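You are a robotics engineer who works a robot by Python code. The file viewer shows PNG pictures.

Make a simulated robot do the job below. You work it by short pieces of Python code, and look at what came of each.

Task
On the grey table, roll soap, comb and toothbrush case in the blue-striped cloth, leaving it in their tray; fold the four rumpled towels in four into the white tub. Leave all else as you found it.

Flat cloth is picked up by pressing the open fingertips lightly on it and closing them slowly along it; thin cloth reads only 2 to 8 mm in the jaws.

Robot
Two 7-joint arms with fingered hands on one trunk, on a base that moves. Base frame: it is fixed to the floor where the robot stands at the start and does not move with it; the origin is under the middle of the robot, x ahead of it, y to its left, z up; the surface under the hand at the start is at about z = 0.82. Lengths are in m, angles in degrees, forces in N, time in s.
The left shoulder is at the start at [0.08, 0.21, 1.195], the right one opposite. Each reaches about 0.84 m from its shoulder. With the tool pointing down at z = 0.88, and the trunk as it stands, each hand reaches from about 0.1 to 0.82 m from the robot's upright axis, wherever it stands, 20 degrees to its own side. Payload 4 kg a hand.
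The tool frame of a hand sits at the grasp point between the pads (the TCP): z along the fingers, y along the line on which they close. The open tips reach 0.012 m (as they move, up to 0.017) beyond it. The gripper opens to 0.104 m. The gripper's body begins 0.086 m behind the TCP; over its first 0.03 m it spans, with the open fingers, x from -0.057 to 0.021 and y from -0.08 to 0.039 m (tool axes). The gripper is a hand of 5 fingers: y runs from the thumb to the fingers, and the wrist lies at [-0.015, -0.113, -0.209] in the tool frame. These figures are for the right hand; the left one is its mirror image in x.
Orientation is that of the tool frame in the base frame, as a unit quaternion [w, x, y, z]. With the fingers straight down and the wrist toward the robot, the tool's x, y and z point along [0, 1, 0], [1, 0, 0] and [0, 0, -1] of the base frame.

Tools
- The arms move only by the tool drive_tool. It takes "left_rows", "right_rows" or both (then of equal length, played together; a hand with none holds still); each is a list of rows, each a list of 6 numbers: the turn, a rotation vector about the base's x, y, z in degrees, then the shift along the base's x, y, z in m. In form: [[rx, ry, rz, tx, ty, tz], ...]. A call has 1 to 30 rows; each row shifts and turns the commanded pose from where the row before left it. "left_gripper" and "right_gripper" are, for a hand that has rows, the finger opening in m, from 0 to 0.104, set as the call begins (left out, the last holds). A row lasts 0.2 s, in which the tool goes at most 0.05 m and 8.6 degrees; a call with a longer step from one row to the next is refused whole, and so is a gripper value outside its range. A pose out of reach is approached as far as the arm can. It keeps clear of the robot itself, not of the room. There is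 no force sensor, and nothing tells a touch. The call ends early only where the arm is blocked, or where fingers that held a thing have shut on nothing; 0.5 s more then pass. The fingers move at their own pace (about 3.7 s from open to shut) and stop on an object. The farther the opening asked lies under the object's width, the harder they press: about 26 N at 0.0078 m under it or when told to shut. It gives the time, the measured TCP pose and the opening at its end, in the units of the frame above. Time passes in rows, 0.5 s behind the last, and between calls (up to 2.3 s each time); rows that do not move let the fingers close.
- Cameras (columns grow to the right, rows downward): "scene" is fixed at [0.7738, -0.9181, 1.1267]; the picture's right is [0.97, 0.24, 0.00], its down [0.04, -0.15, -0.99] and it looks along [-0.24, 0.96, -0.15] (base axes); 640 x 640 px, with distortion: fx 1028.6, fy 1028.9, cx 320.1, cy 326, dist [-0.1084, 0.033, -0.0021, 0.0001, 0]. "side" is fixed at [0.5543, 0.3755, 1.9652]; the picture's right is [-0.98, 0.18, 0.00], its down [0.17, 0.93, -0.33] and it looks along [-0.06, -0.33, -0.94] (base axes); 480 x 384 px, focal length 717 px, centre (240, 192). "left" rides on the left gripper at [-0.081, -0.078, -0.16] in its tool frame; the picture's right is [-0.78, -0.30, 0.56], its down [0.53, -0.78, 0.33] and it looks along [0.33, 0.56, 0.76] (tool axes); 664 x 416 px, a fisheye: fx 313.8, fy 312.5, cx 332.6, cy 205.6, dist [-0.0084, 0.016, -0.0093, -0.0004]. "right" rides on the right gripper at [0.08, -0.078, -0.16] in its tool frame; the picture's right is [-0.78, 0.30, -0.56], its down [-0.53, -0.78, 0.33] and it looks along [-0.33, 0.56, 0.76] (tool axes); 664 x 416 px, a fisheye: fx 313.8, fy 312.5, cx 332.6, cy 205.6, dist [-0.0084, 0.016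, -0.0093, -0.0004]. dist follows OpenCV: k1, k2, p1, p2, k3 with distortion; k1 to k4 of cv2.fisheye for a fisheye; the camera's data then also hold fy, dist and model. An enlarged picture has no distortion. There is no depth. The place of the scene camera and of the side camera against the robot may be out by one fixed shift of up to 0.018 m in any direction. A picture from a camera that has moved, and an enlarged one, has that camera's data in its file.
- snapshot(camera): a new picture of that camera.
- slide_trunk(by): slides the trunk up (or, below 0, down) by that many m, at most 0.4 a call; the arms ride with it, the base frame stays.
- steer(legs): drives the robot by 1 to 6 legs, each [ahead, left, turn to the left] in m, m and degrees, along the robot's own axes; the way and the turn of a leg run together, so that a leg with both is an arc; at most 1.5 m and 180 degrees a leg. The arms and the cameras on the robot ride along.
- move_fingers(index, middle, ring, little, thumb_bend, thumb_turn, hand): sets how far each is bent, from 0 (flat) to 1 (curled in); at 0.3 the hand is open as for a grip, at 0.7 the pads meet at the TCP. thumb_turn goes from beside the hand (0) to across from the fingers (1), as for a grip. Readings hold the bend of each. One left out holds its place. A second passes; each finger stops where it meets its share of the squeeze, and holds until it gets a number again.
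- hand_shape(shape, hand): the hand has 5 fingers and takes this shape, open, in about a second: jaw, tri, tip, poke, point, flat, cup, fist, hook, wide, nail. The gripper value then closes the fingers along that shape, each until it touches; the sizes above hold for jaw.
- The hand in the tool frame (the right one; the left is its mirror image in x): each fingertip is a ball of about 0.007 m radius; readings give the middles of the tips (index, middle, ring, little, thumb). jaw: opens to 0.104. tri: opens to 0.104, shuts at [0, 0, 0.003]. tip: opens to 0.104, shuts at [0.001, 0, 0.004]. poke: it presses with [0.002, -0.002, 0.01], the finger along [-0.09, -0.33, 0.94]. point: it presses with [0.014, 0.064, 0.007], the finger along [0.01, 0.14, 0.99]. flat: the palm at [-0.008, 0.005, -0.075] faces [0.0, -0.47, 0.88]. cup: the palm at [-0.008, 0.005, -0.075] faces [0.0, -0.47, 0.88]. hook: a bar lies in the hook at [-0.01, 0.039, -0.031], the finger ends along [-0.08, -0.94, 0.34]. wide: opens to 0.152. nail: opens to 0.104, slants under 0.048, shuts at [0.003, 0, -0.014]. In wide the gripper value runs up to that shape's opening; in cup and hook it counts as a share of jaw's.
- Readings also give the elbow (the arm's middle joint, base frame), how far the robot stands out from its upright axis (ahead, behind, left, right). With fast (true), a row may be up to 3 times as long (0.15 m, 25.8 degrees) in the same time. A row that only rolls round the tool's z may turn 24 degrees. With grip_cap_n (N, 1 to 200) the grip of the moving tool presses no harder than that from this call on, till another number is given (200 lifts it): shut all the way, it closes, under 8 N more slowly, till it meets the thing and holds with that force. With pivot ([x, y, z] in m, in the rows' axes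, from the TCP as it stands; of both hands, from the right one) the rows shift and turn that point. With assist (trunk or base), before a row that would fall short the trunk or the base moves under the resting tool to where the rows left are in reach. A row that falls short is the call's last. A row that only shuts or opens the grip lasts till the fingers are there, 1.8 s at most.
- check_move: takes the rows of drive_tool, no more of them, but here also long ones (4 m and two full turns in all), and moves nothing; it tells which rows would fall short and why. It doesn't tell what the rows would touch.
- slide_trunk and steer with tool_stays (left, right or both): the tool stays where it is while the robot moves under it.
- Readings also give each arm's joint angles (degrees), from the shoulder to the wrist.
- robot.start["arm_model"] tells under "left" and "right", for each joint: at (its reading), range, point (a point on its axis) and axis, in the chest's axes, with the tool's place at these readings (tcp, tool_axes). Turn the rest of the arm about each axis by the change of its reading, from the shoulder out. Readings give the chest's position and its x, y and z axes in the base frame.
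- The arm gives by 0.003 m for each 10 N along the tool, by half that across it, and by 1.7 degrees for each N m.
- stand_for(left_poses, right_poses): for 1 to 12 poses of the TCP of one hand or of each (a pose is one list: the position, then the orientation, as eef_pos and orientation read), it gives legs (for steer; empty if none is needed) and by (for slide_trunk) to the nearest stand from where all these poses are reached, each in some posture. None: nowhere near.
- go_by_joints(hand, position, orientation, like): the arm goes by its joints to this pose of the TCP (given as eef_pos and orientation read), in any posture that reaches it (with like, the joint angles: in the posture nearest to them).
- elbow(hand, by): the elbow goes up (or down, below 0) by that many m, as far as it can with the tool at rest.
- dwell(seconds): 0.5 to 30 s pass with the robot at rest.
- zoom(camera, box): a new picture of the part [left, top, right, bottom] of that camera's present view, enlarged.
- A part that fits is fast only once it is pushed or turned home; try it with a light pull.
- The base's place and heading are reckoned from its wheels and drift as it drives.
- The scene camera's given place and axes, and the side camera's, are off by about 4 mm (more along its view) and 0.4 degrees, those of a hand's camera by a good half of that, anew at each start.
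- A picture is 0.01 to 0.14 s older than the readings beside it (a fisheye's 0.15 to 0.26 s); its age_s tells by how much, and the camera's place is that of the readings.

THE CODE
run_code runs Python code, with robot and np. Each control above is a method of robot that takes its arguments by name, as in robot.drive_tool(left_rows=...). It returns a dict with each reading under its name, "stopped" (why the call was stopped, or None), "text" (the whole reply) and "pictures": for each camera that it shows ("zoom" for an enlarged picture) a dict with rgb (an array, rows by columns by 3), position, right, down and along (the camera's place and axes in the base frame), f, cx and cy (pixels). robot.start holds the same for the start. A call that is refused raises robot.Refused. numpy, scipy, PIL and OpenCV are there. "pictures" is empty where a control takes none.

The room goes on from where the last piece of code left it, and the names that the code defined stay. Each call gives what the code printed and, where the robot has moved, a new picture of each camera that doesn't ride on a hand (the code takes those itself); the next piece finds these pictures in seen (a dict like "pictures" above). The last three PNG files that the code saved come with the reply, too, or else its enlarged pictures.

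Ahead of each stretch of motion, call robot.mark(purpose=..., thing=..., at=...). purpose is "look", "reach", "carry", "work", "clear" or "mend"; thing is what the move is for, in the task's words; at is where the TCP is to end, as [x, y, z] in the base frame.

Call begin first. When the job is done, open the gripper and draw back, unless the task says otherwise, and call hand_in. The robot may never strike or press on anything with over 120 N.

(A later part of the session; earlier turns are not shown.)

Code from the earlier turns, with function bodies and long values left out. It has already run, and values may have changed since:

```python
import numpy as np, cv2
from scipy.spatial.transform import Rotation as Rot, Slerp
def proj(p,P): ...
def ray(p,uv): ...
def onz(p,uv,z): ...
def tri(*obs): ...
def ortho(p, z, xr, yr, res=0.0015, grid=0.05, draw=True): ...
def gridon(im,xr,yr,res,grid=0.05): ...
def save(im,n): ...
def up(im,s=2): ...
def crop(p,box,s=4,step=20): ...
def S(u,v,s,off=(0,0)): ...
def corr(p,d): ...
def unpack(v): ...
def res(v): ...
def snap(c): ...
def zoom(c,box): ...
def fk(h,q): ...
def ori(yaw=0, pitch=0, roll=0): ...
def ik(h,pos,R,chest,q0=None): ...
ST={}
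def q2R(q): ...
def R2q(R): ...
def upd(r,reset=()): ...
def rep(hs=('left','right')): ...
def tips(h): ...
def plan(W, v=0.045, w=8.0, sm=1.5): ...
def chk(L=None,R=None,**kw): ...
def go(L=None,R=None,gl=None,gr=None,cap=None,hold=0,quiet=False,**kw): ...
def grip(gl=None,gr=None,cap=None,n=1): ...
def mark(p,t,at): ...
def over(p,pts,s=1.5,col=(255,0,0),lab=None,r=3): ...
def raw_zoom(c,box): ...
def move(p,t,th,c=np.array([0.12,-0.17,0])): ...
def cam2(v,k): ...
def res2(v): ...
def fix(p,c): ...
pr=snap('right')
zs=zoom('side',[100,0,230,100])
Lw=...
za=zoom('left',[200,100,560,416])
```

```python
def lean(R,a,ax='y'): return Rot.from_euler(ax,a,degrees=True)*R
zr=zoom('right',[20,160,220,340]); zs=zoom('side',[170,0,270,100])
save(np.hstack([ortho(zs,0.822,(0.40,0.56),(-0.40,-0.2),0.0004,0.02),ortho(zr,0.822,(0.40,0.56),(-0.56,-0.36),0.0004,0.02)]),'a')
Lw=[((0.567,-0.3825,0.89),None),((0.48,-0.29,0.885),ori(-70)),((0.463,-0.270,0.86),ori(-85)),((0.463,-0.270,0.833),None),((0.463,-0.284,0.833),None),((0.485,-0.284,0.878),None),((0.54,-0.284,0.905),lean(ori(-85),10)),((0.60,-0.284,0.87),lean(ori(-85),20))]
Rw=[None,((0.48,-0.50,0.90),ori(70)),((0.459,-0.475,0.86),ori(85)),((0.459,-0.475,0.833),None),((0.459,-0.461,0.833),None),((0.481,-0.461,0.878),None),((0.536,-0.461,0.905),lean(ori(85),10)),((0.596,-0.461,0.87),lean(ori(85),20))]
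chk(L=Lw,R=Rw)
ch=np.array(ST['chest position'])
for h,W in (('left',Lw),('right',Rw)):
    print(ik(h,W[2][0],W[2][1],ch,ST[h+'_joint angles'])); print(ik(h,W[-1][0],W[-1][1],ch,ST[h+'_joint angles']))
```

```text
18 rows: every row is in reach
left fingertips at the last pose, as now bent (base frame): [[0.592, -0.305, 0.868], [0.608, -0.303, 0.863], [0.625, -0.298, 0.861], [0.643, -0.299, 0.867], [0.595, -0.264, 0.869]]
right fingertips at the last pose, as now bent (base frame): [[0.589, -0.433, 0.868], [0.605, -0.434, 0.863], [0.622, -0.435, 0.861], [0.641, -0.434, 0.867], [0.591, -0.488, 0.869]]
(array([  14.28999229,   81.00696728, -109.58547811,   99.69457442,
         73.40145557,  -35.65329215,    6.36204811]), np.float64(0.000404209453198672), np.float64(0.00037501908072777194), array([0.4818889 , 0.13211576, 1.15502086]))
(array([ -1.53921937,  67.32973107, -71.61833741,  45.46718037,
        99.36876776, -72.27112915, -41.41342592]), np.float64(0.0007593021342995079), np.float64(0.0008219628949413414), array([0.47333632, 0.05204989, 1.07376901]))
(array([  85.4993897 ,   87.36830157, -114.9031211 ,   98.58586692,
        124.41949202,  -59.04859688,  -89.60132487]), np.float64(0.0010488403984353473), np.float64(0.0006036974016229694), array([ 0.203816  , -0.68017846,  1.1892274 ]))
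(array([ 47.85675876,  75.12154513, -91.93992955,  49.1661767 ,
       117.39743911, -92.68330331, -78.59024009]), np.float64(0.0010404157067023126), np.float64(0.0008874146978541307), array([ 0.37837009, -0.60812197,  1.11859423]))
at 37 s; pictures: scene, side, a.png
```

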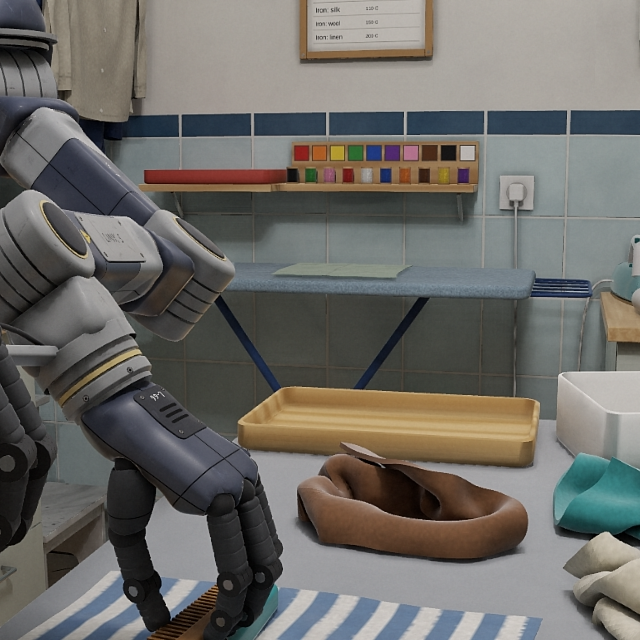

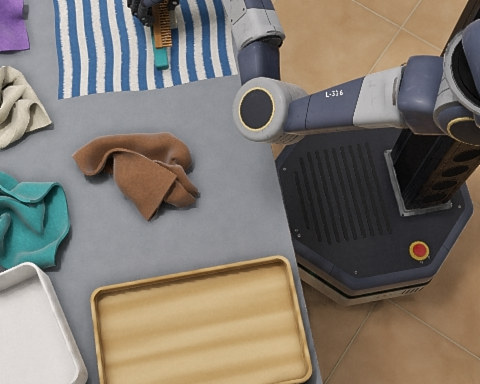

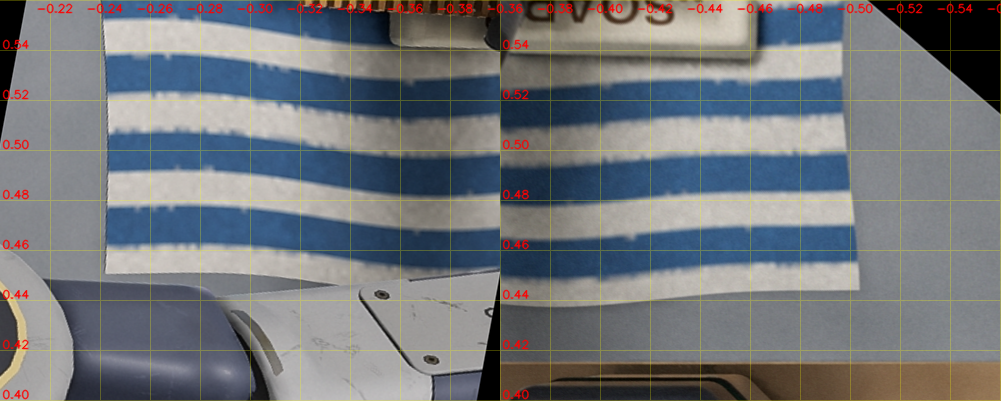

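```python
mark('clear','comb',[0.567,-0.3825,0.885])
go(L=[((0.567,-0.3825,0.8572),None),((0.567,-0.3825,0.885),None)],v=[0.0004,0.018],gl=0.042,sm=1.0,quiet=True)
mark('reach','blue-striped cloth',[0.464,-0.271,0.852])
Lw=[((0.485,-0.29,0.89),ori(-70)),((0.464,-0.271,0.852),ori(-85))]
Rw=[((0.475,-0.50,0.895),ori(72)),((0.460,-0.474,0.852),ori(85))]
go(L=Lw,R=Rw,v=[0.04,0.02],gl=0.032,gr=0.032)
print(tips('left').round(4)); print(tips('right').round(4))
zl=zoom('left',[200,100,560,416]); zr=zoom('right',[104,100,464,416])
save(np.hstack([over(zl,tips('left'),1),over(zr,tips('right'),1)]),'a')
def orth2(p,z,xr,yr,res,pts=(),grid=0.02):
    im=ortho(p,z,xr,yr,res,grid)
    for t in pts: cv2.circle(im,(int((yr[1]-t[1])/res),int((xr[1]-t[0])/res)),int(0.007/res),(255,0,0),1)
    return im
save(np.hstack([orth2(zl,0.822,(0.40,0.62),(-0.40,-0.2),0.0004,tips('left')),orth2(zr,0.822,(0.40,0.62),(-0.56,-0.36),0.0004,tips('right'))]),'b')
```

```text
left [ 0.4614 -0.2703  0.8535] err mm [-2.6  0.7  1.5] deg [-0.3 -0.1 -0.2] open 0.0325 q [18, 48, -84, 100, 56, -64, -11] elb [0.404, 0.132, 0.995]
right [ 0.4582 -0.4736  0.8533] err mm [-1.8  0.4  1.3] deg [ 0.2 -0.   0.2] open 0.0314 q [90, 40, -74, 98, 79, -105, -81] elb [0.179, -0.566, 0.962]
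[[ 0.4582 -0.2932  0.8496]
 [ 0.4749 -0.2923  0.8505]
 [ 0.4909 -0.2927  0.8531]
 [ 0.5053 -0.2922  0.8664]
 [ 0.4592 -0.2467  0.8511]]
[[ 0.4545 -0.4499  0.8496]
 [ 0.4712 -0.4515  0.8499]
 [ 0.4868 -0.4521  0.8532]
 [ 0.5032 -0.4518  0.8648]
 [ 0.4575 -0.4964  0.8506]]
at 43 s; pictures: scene, side, a.png, b.png
```

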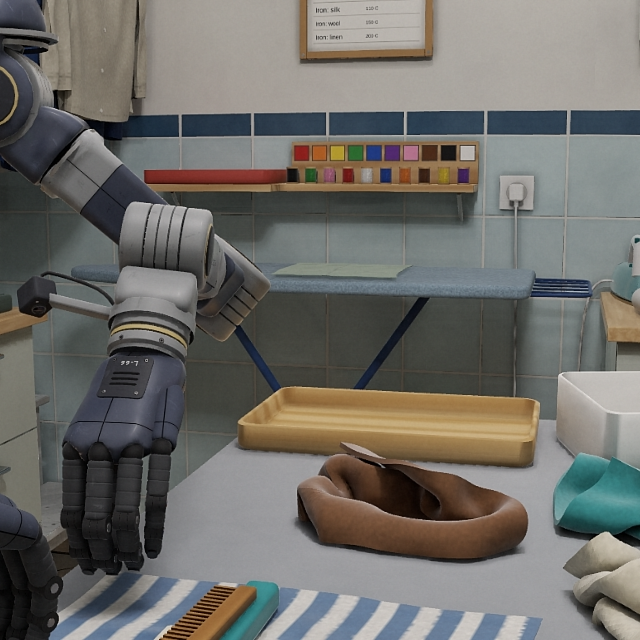

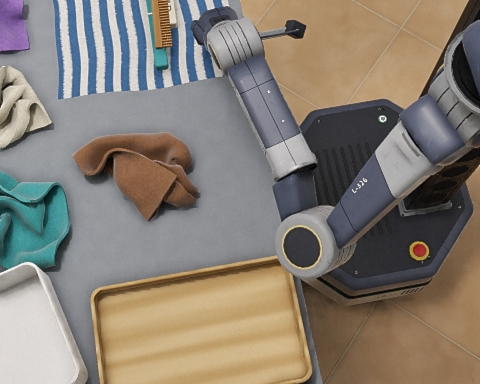

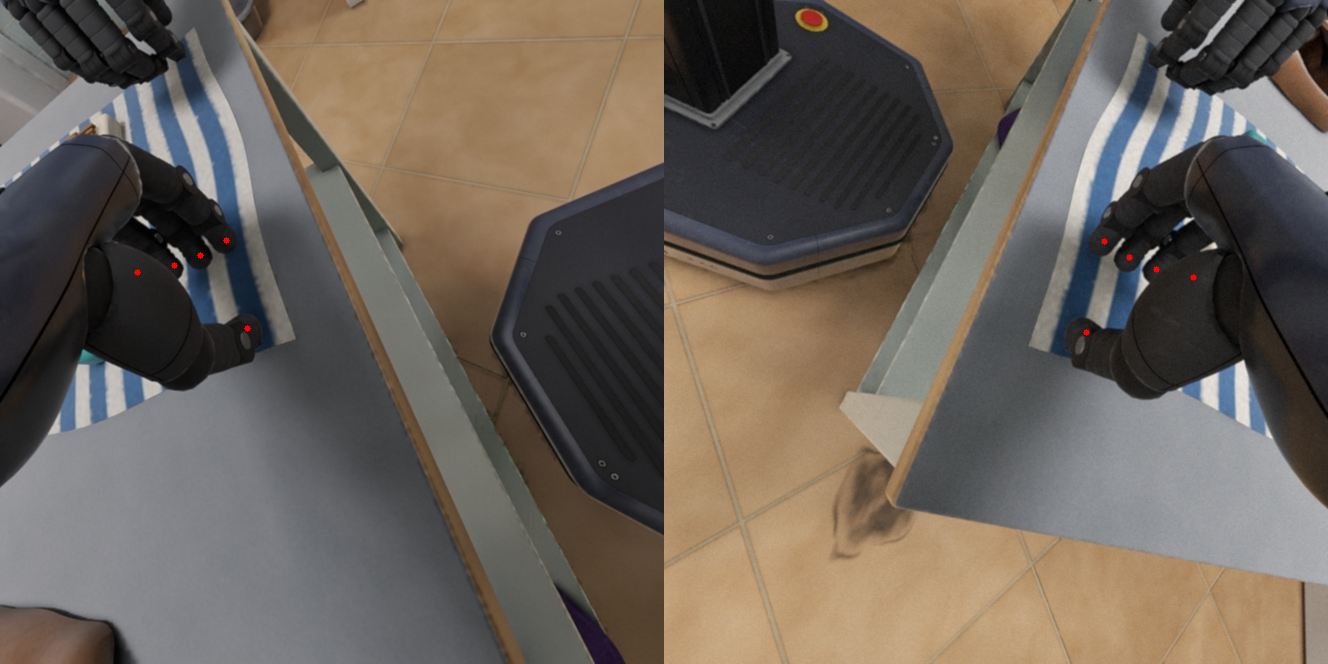

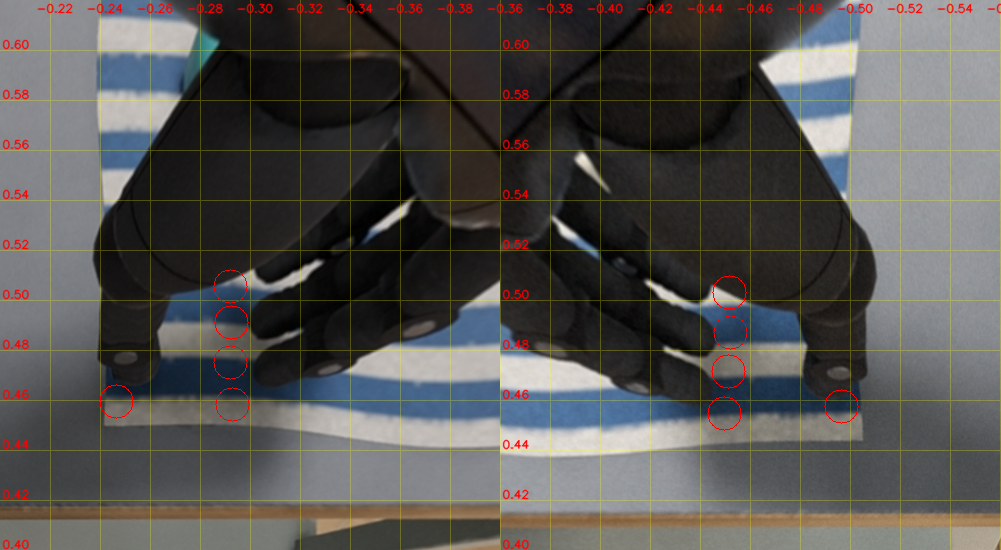

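```python
mark('reach','blue-striped cloth',[0.464,-0.285,0.831])
go(L=[((0.464,-0.272,0.831),None)],R=[((0.459,-0.474,0.831),None)],v=0.012)
print(tips('left').round(4)); print(tips('right').round(4))
go(L=[((0.465,-0.285,0.831),None)],R=[((0.460,-0.461,0.831),None)],v=0.0027,gl=0.0,gr=0.0,cap=22,hold=2,sm=1.0)
print(tips('left').round(4)); print(tips('right').round(4))
def hands(s=1,box=(240,130,480,370),name='a'):
    zl=zoom('left',box); zr=zoom('right',[664-box[2],box[1],664-box[0],box[3]])
    save(np.hstack([up(zl['rgb'],s),up(zr['rgb'],s)]),name); return zl,zr
zl,zr=hands(); save(zoom('scene',[20,480,240,640])['rgb'],'b')
```

```text
left [ 0.4612 -0.2713  0.8334] err mm [-2.8  0.7  2.4] deg [-0.3 -0.  -0.2] open 0.0328 q [19, 47, -87, 98, 55, -61, -12] elb [0.399, 0.133, 0.99]
right [ 0.4573 -0.4737  0.8326] err mm [-1.7  0.3  1.6] deg [ 0.2 -0.   0.2] open 0.0314 q [91, 38, -76, 97, 76, -103, -84] elb [0.175, -0.557, 0.955]
[[ 0.458  -0.2942  0.8295]
 [ 0.4747 -0.2933  0.8303]
 [ 0.4907 -0.2937  0.8329]
 [ 0.5051 -0.2932  0.8462]
 [ 0.459  -0.2477  0.831 ]]
[[ 0.4536 -0.45    0.8289]
 [ 0.4703 -0.4516  0.8292]
 [ 0.4859 -0.4522  0.8325]
 [ 0.5023 -0.4519  0.8441]
 [ 0.4566 -0.4965  0.8299]]
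left [ 0.4617 -0.2846  0.834 ] err mm [-3.3  0.4  3. ] deg [-0.3 -0.  -0.2] open 0.0 q [16, 48, -85, 96, 55, -61, -11] elb [0.405, 0.121, 0.991]
right [ 0.4584 -0.4605  0.8329] err mm [-1.6  0.5  1.9] deg [ 0.1 -0.   0.2] open 0.0 q [91, 37, -76, 98, 75, -103, -83] elb [0.177, -0.553, 0.951]
[[ 0.455  -0.2872  0.8296]
 [ 0.4741 -0.2858  0.8291]
 [ 0.4902 -0.2812  0.8337]
 [ 0.5035 -0.2838  0.846 ]
 [ 0.4622 -0.2777  0.8299]]
[[ 0.4538 -0.4571  0.8285]
 [ 0.4692 -0.4592  0.8283]
 [ 0.4855 -0.4626  0.8321]
 [ 0.502  -0.4623  0.845 ]
 [ 0.4594 -0.4681  0.8285]]
at 47 s; pictures: scene, side, a.png, b.png
```

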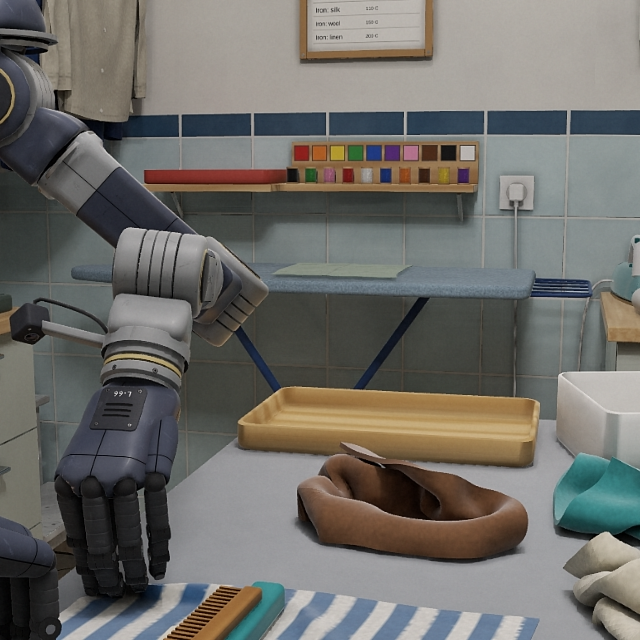

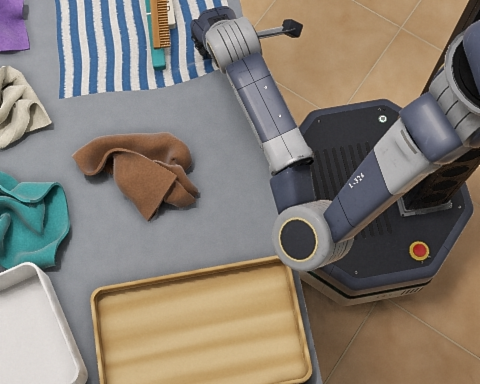

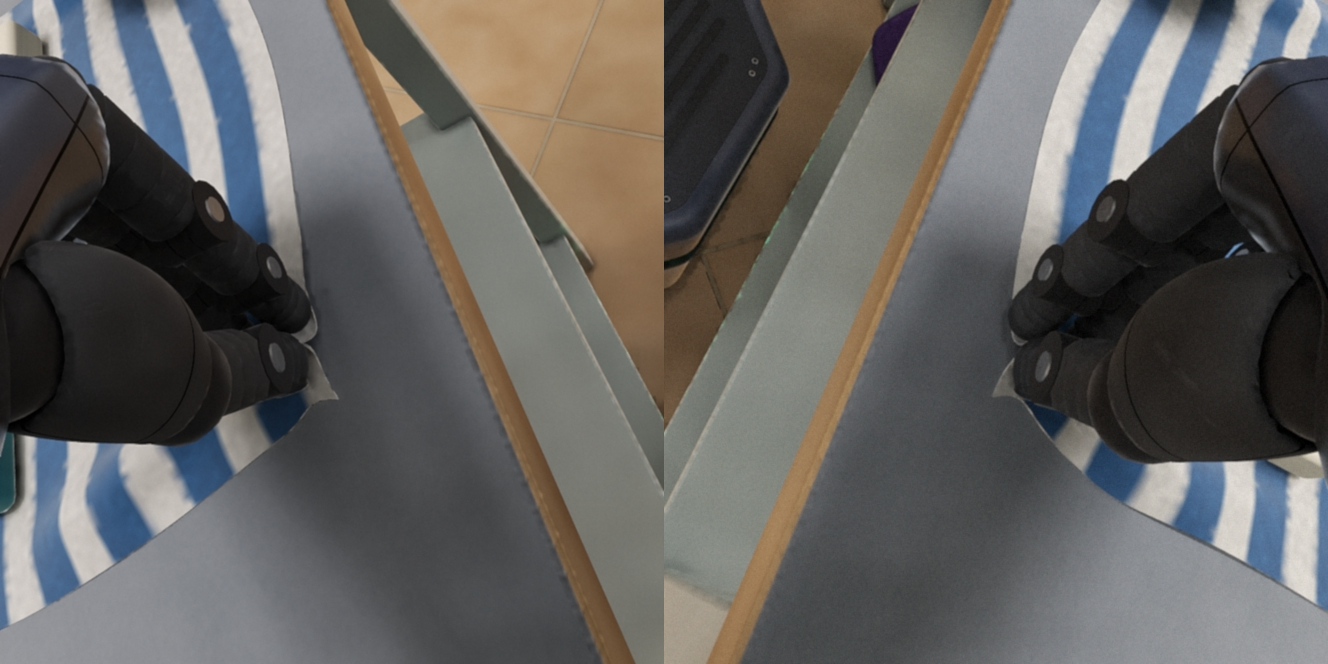

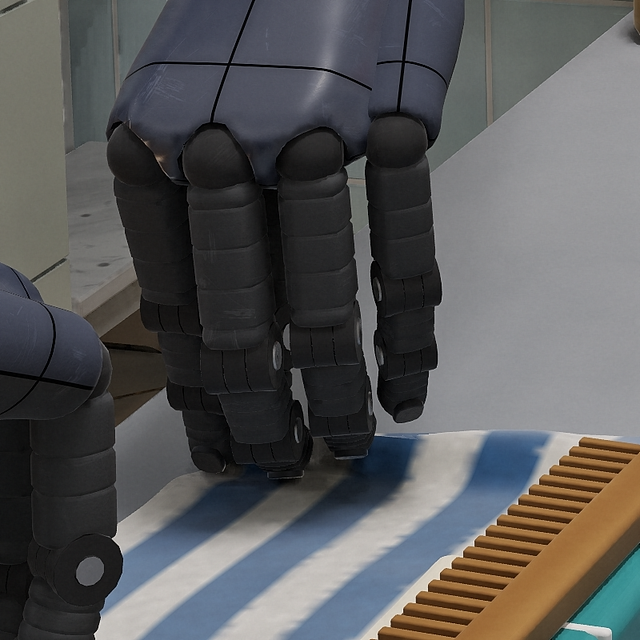

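```python
mark('work','blue-striped cloth',[0.49,-0.285,0.88])
go(L=[((0.470,-0.285,0.855),None),((0.492,-0.285,0.882),lean(ori(-85),3))],R=[((0.466,-0.461,0.855),None),((0.488,-0.461,0.882),lean(ori(85),3))],v=0.016)
zl,zr=hands(box=(180,60,520,400)); save(zoom('scene',[0,420,320,640])['rgb'],'b'); save(zoom('side',[110,0,270,110])['rgb'],'c')
```

```text
left [ 0.489  -0.2843  0.8836] err mm [-3.   0.7  1.6] deg [ 0.2 -0.  -0.3] open 0.0 q [12, 55, -77, 93, 65, -67, -13] elb [0.432, 0.113, 1.019]
right [ 0.4869 -0.4606  0.883 ] err mm [-1.1  0.4  1. ] deg [-0.1 -0.   0.4] open 0.0 q [80, 49, -72, 95, 86, -102, -73] elb [0.219, -0.598, 0.992]
at 50 s; pictures: scene, side, a.png, b.png, c.png
```

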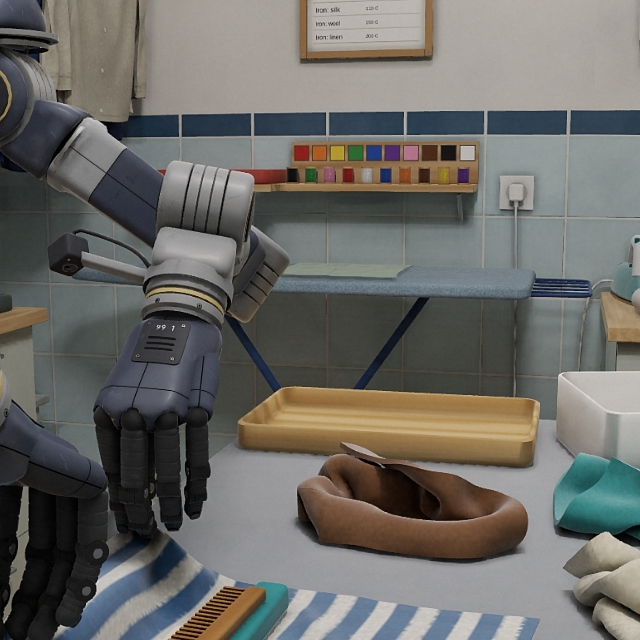

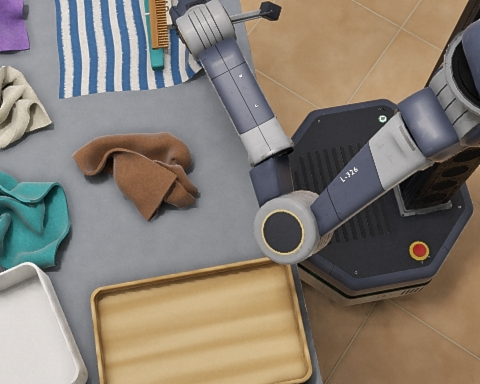

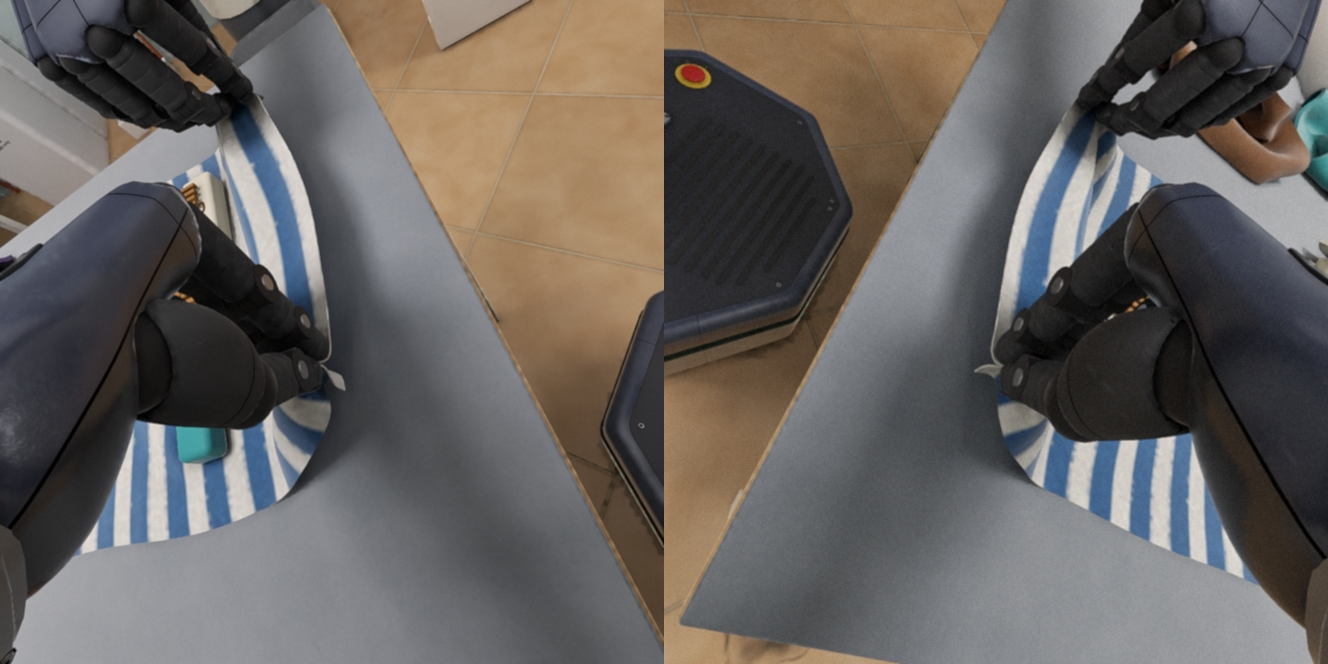

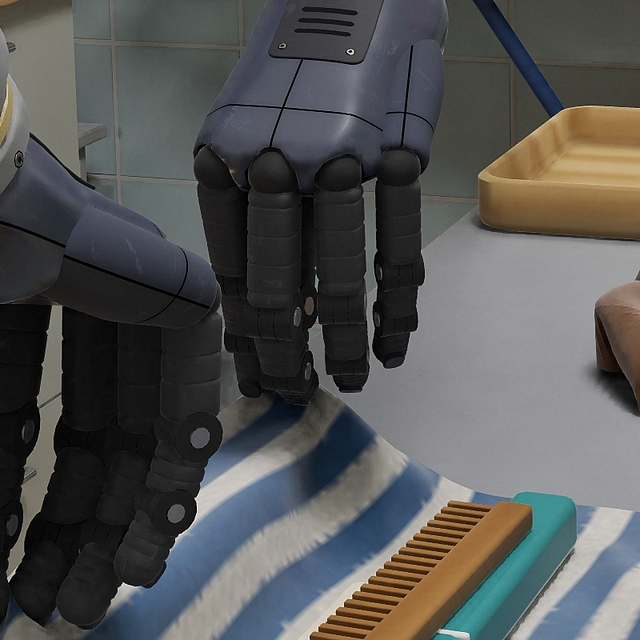

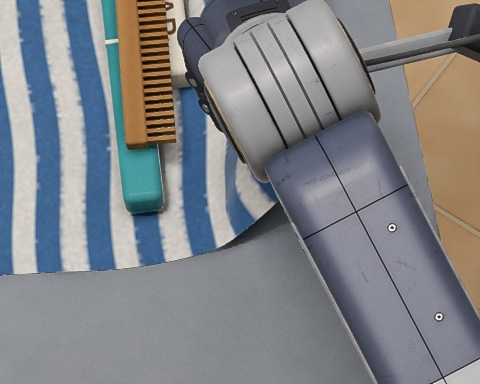

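```python
mark('work','blue-striped cloth',[0.603,-0.277,0.872])
Lw=[((0.535,-0.278,0.903),lean(ori(-85),9)),((0.578,-0.277,0.895),lean(ori(-85),16)),((0.603,-0.277,0.872),lean(ori(-85),20))]
Rw=[((0.531,-0.468,0.903),lean(ori(85),9)),((0.574,-0.469,0.895),lean(ori(85),16)),((0.599,-0.469,0.872),lean(ori(85),20))]
go(L=Lw,R=Rw,v=0.018)
zl,zr=hands(box=(180,60,520,400)); save(zoom('scene',[100,420,420,640])['rgb'],'b'); save(zoom('side',[90,0,250,110])['rgb'],'c')
```

```text
left [ 0.6002 -0.2769  0.8727] err mm [-2.8  0.1  0.7] deg [-0.2  0.  -0.1] open 0.0 q [-1, 64, -63, 48, 91, -76, -40] elb [0.464, 0.054, 1.055]
right [ 0.5974 -0.4685  0.8734] err mm [-1.6  0.5  1.4] deg [-0.   0.1  0.2] open 0.0 q [46, 65, -66, 49, 93, -104, -76] elb [0.371, -0.583, 1.061]
at 52 s; pictures: scene, side, a.png, b.png, c.png
```

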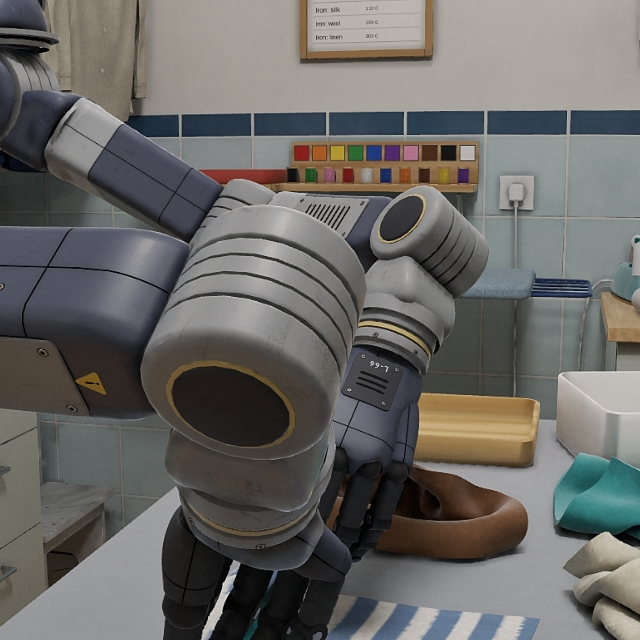

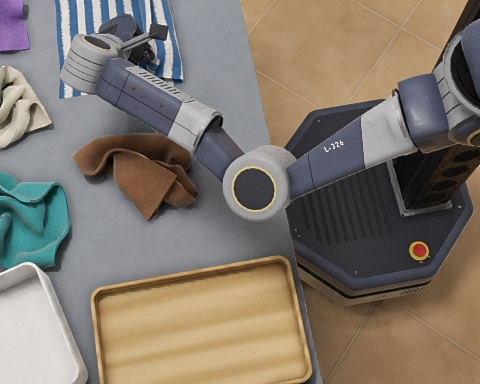

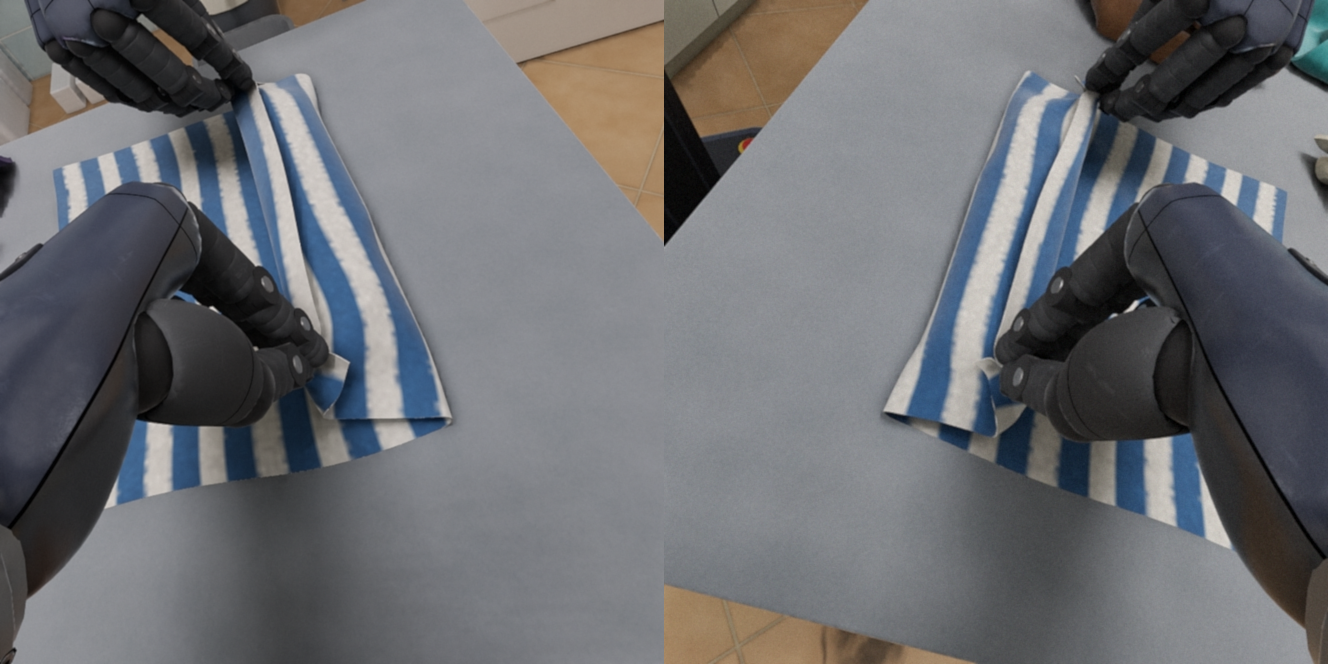

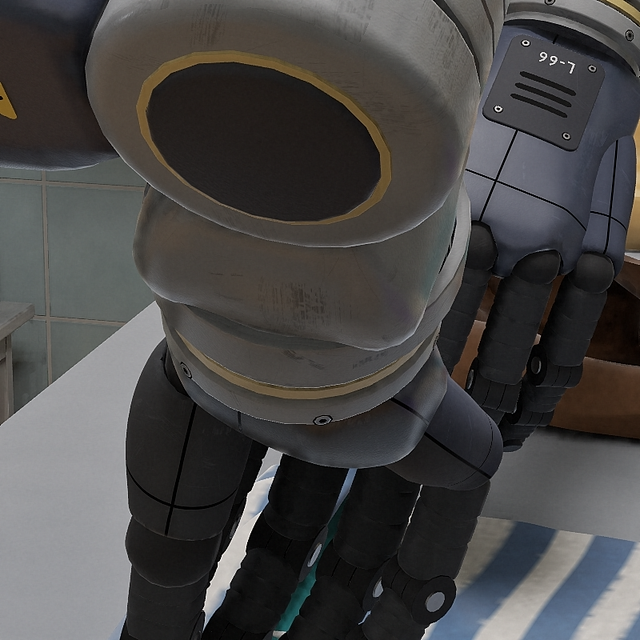

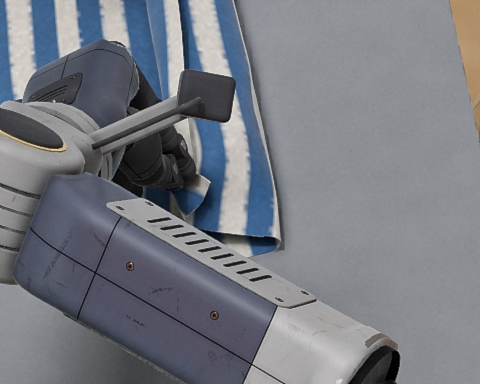

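```python
mark('work','blue-striped cloth',[0.611,-0.277,0.858])
go(L=[((0.611,-0.277,0.858),lean(ori(-85),24))],R=[((0.607,-0.469,0.858),lean(ori(85),24))],v=0.01,quiet=True)
mark('clear','blue-striped cloth',[0.66,-0.26,0.885])
go(L=[((0.616,-0.272,0.857),None),((0.66,-0.265,0.885),lean(ori(-78),10))],R=[((0.612,-0.474,0.857),None),((0.656,-0.482,0.885),lean(ori(78),10))],v=[0.0016,0.025],gl=0.032,gr=0.032,sm=1.0)
zl,zr=hands(box=(200,40,560,400)); save(zoom('side',[40,0,220,130])['rgb'],'c')
```

```text
left [ 0.6572 -0.2647  0.886 ] err mm [-2.8  0.3  1. ] deg [-0.2  0.  -0.3] open 0.0302 q [1, 68, -65, 49, 86, -69, -38] elb [0.472, 0.066, 1.073]
right [ 0.655  -0.4815  0.8864] err mm [-1.   0.5  1.4] deg [ 0.1  0.  -0.1] open 0.0322 q [45, 68, -62, 46, 91, -96, -77] elb [0.379, -0.583, 1.072]
at 57 s; pictures: scene, side, a.png, c.png
```

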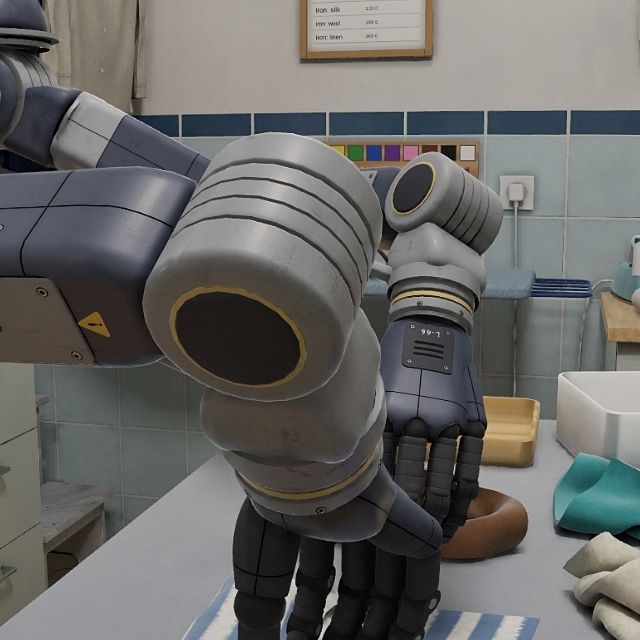

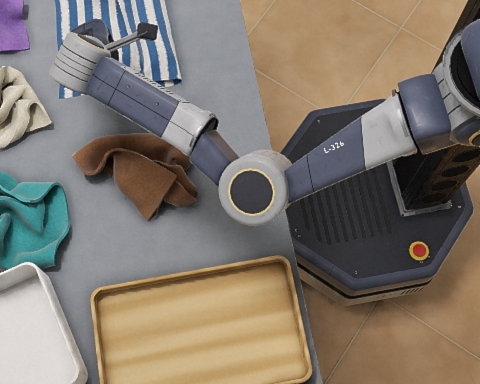

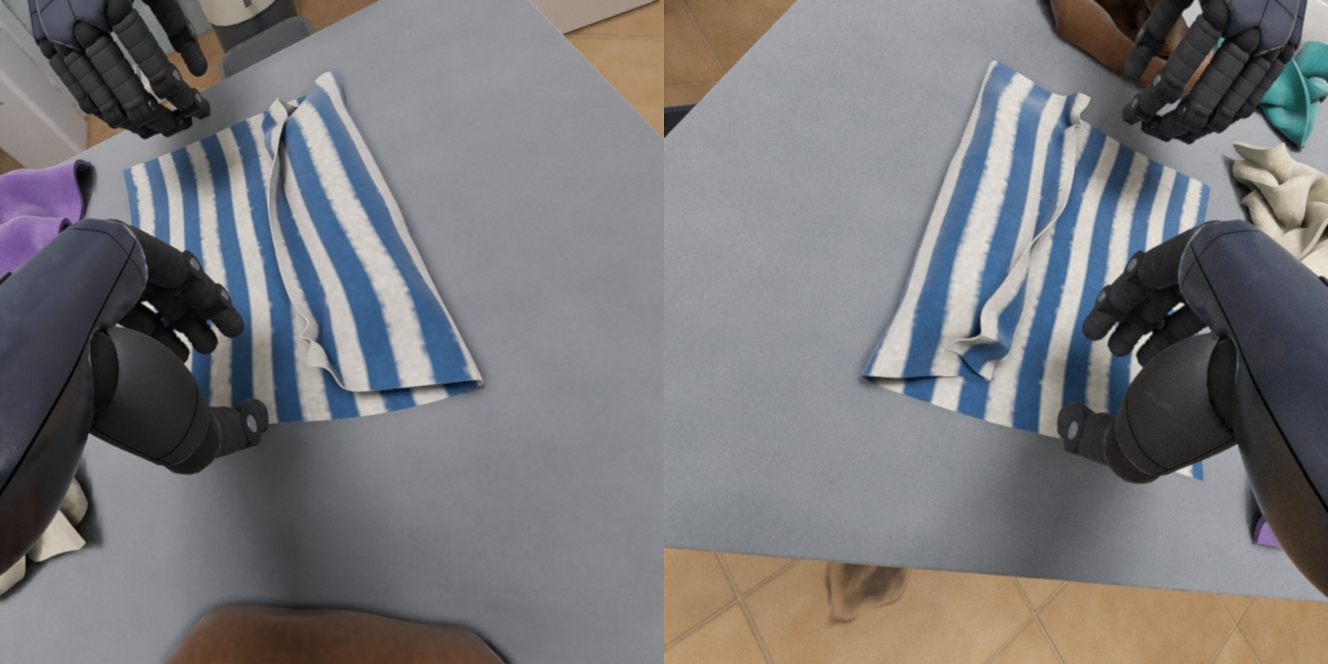

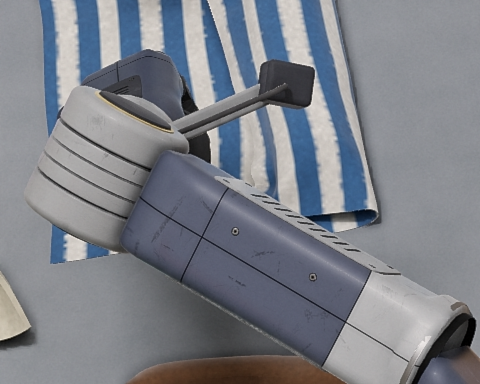

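```python
zl=zoom('left',[270,60,490,290]); zr=zoom('right',[180,60,400,290])
save(np.hstack([zl['rgb'],zr['rgb']]),'a')
pl=zoom('left',[200,40,560,400]); pr=zoom('right',[104,40,464,400])
xr=(0.50,0.80); yr=(-0.54,-0.2)
save(np.hstack([ortho(pl,0.822,xr,yr,0.0005,0.02),ortho(pr,0.822,xr,yr,0.0005,0.02)]),'b')
save(np.hstack([ortho(pl,0.852,xr,yr,0.0005,0.02),ortho(pr,0.852,xr,yr,0.0005,0.02)]),'c')
```

```text
at 57 s; pictures: a.png, b.png, c.png
```

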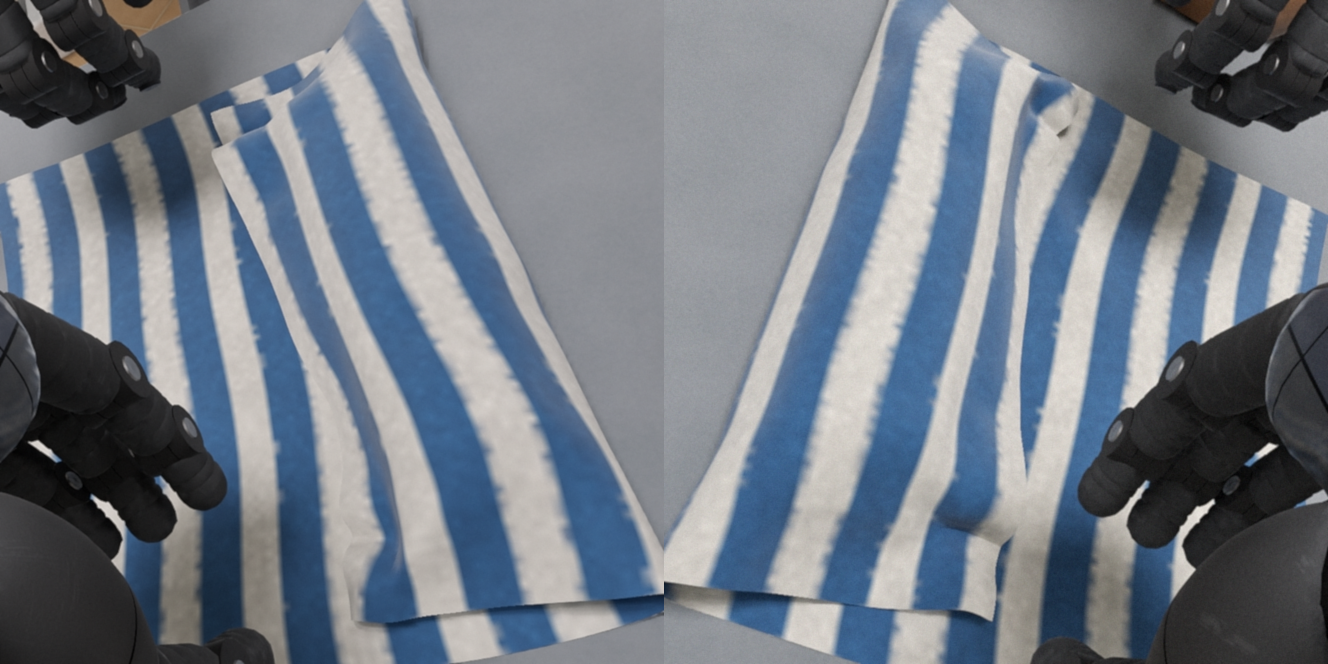

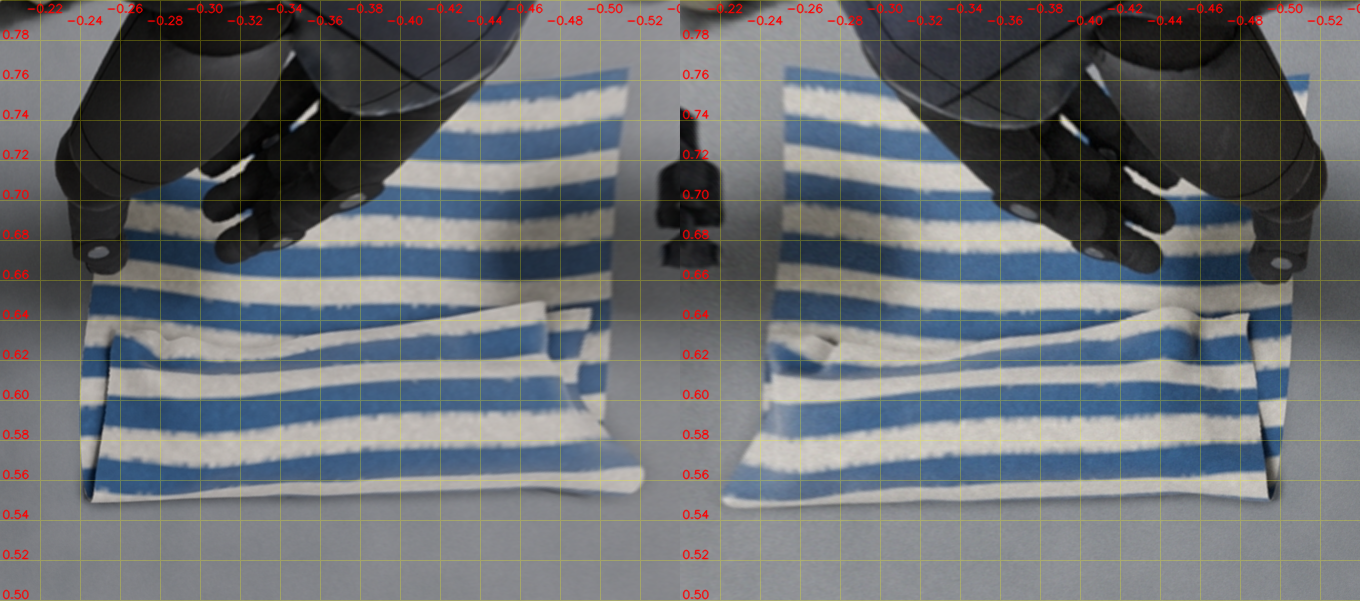

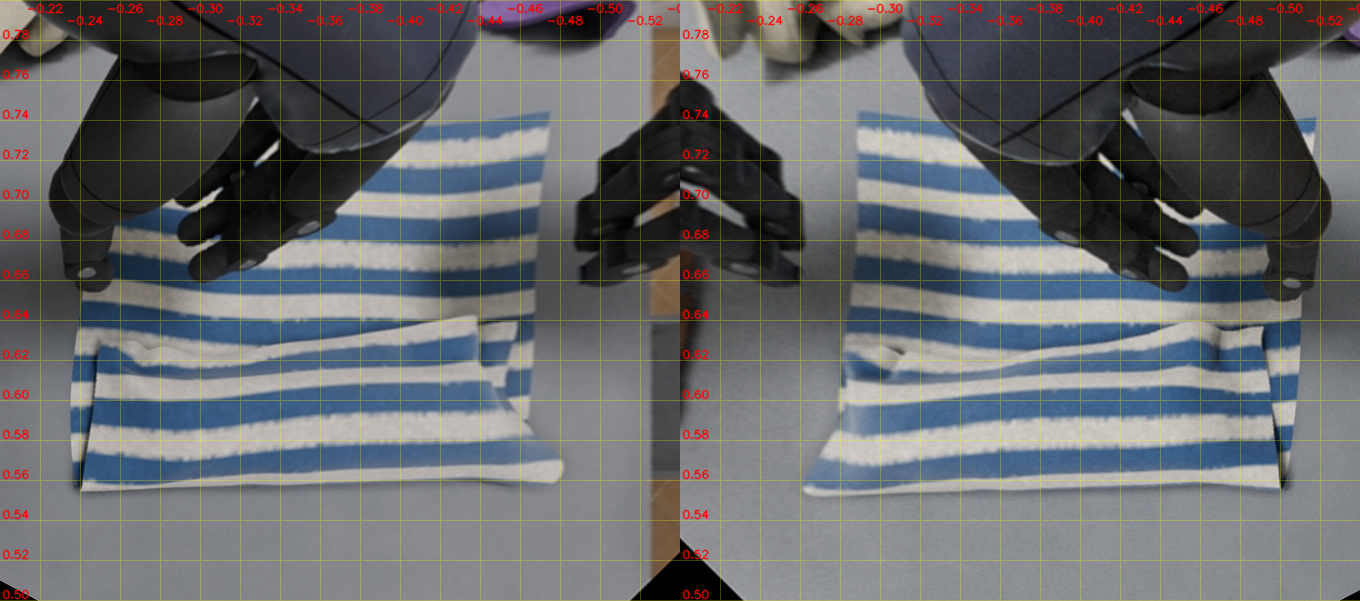

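```python
print('right hem corner',tri((zl,(212,110)),(zr,(993-664,618))))
print('left hem corner',tri((zl,(357,620)),(zr,(1075-664,88))))
B1=(zl,zr,pl,pr)
Lw=[((0.73,-0.277,0.875),ori(-68)),((0.746,-0.278,0.852),ori(-65))]
Rw=[((0.725,-0.483,0.875),ori(68)),((0.741,-0.484,0.852),ori(65))]
chk(L=Lw+[((0.746,-0.278,0.831),None)],R=Rw+[((0.741,-0.484,0.831),None)])
for yw in (72,78):
  chk(L=[((0.75,-0.278,0.831),ori(-yw))],R=[((0.745,-0.484,0.831),ori(yw))])
```

```text
right hem corner (array([ 0.64245969, -0.48541916,  0.83051111]), [0.0006, 0.0006])
left hem corner (array([ 0.63110467, -0.25585349,  0.83027826]), [0.0018, 0.0018])
5 rows: every row is in reach
left fingertips at the last pose, as now bent (base frame): [[0.748, -0.301, 0.828], [0.763, -0.293, 0.828], [0.779, -0.287, 0.832], [0.792, -0.283, 0.844], [0.733, -0.255, 0.829]]
right fingertips at the last pose, as now bent (base frame): [[0.744, -0.46, 0.828], [0.759, -0.467, 0.828], [0.774, -0.474, 0.832], [0.789, -0.478, 0.845], [0.73, -0.505, 0.829]]
4 rows: every row is in reach
left fingertips at the last pose, as now bent (base frame): [[0.749, -0.301, 0.828], [0.765, -0.296, 0.828], [0.781, -0.291, 0.832], [0.795, -0.289, 0.844], [0.74, -0.254, 0.829]]
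right fingertips at the last pose, as now bent (base frame): [[0.745, -0.46, 0.828], [0.761, -0.465, 0.828], [0.776, -0.47, 0.832], [0.792, -0.472, 0.845], [0.736, -0.506, 0.829]]
4 rows: every row is in reach
left fingertips at the last pose, as now bent (base frame): [[0.746, -0.301, 0.828], [0.763, -0.297, 0.828], [0.78, -0.295, 0.832], [0.794, -0.294, 0.844], [0.743, -0.254, 0.829]]
right fingertips at the last pose, as now bent (base frame): [[0.742, -0.46, 0.828], [0.759, -0.463, 0.828], [0.775, -0.466, 0.832], [0.79, -0.467, 0.845], [0.739, -0.507, 0.829]]
at 57 s; pictures: scene, side
```

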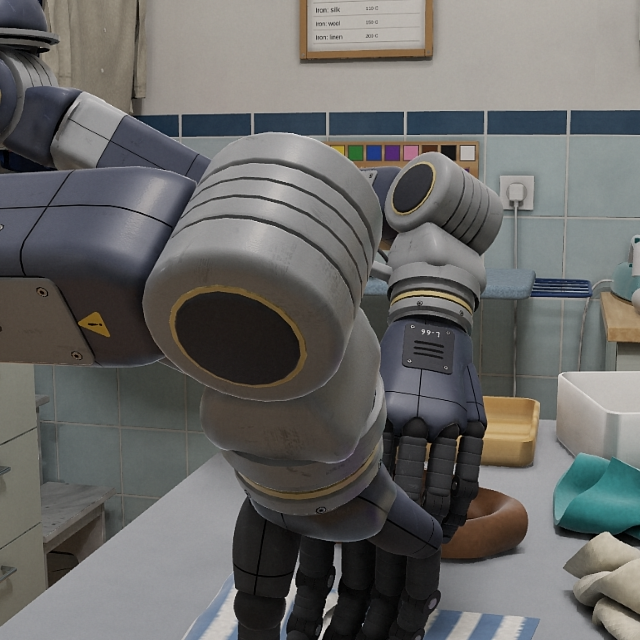

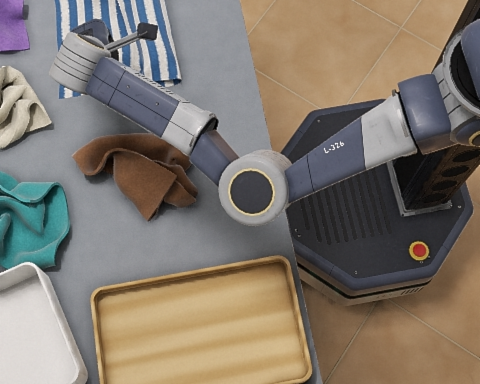

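```python
Lw=[((0.735,-0.277,0.878),ori(-79)),((0.757,-0.281,0.848),ori(-79))]
Rw=[((0.73,-0.483,0.878),ori(79)),((0.751,-0.483,0.848),ori(79))]
chk(L=Lw+[((0.757,-0.281,0.831),None),((0.759,-0.294,0.831),None)],R=Rw+[((0.751,-0.483,0.831),None),((0.753,-0.47,0.831),None)])
mark('reach','blue-striped cloth',[0.757,-0.281,0.831])
go(L=Lw,R=Rw,v=[0.035,0.02])
zl=zoom('left',[200,40,560,400]); zr=zoom('right',[104,40,464,400]); save(np.hstack([zl['rgb'],zr['rgb']]),'a')
xr=(0.52,0.82); yr=(-0.54,-0.2)
save(np.hstack([orth2(zl,0.822,xr,yr,0.0005,tips('left')),orth2(zr,0.822,xr,yr,0.0005,tips('right'))]),'b')
```

```text
5 rows: left hand would fall short: row 4, 5 (row 4: joint 4 at its end (1 is at the shoulder); short by 0.009 m and 0.0 degrees; the last pose is in reach with the trunk moved by -0.1 m; with assist the robot looks for a place from which the rows are in reach)
left fingertips at the last pose, as now bent (base frame): [[0.755, -0.317, 0.828], [0.772, -0.314, 0.828], [0.789, -0.311, 0.832], [0.803, -0.311, 0.844], [0.752, -0.27, 0.829]]
right fingertips at the last pose, as now bent (base frame): [[0.75, -0.446, 0.828], [0.767, -0.449, 0.828], [0.782, -0.452, 0.832], [0.798, -0.452, 0.845], [0.747, -0.493, 0.829]]
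left [ 0.7547 -0.2803  0.8489] err mm [-2.3  0.7  0.9] deg [-0.  -0.  -0.2] open 0.0302 q [-20, 76, -55, 2, 90, -61, -71] elb [0.476, -0.04, 1.113]
right [ 0.7504 -0.4834  0.8482] err mm [-0.6 -0.4  0.2] deg [-0.  -0.3  0.2] open 0.0322 q [24, 76, -58, 3, 94, -86, -105] elb [0.456, -0.508, 1.113]
at 59 s; pictures: scene, side, a.png, b.png
```

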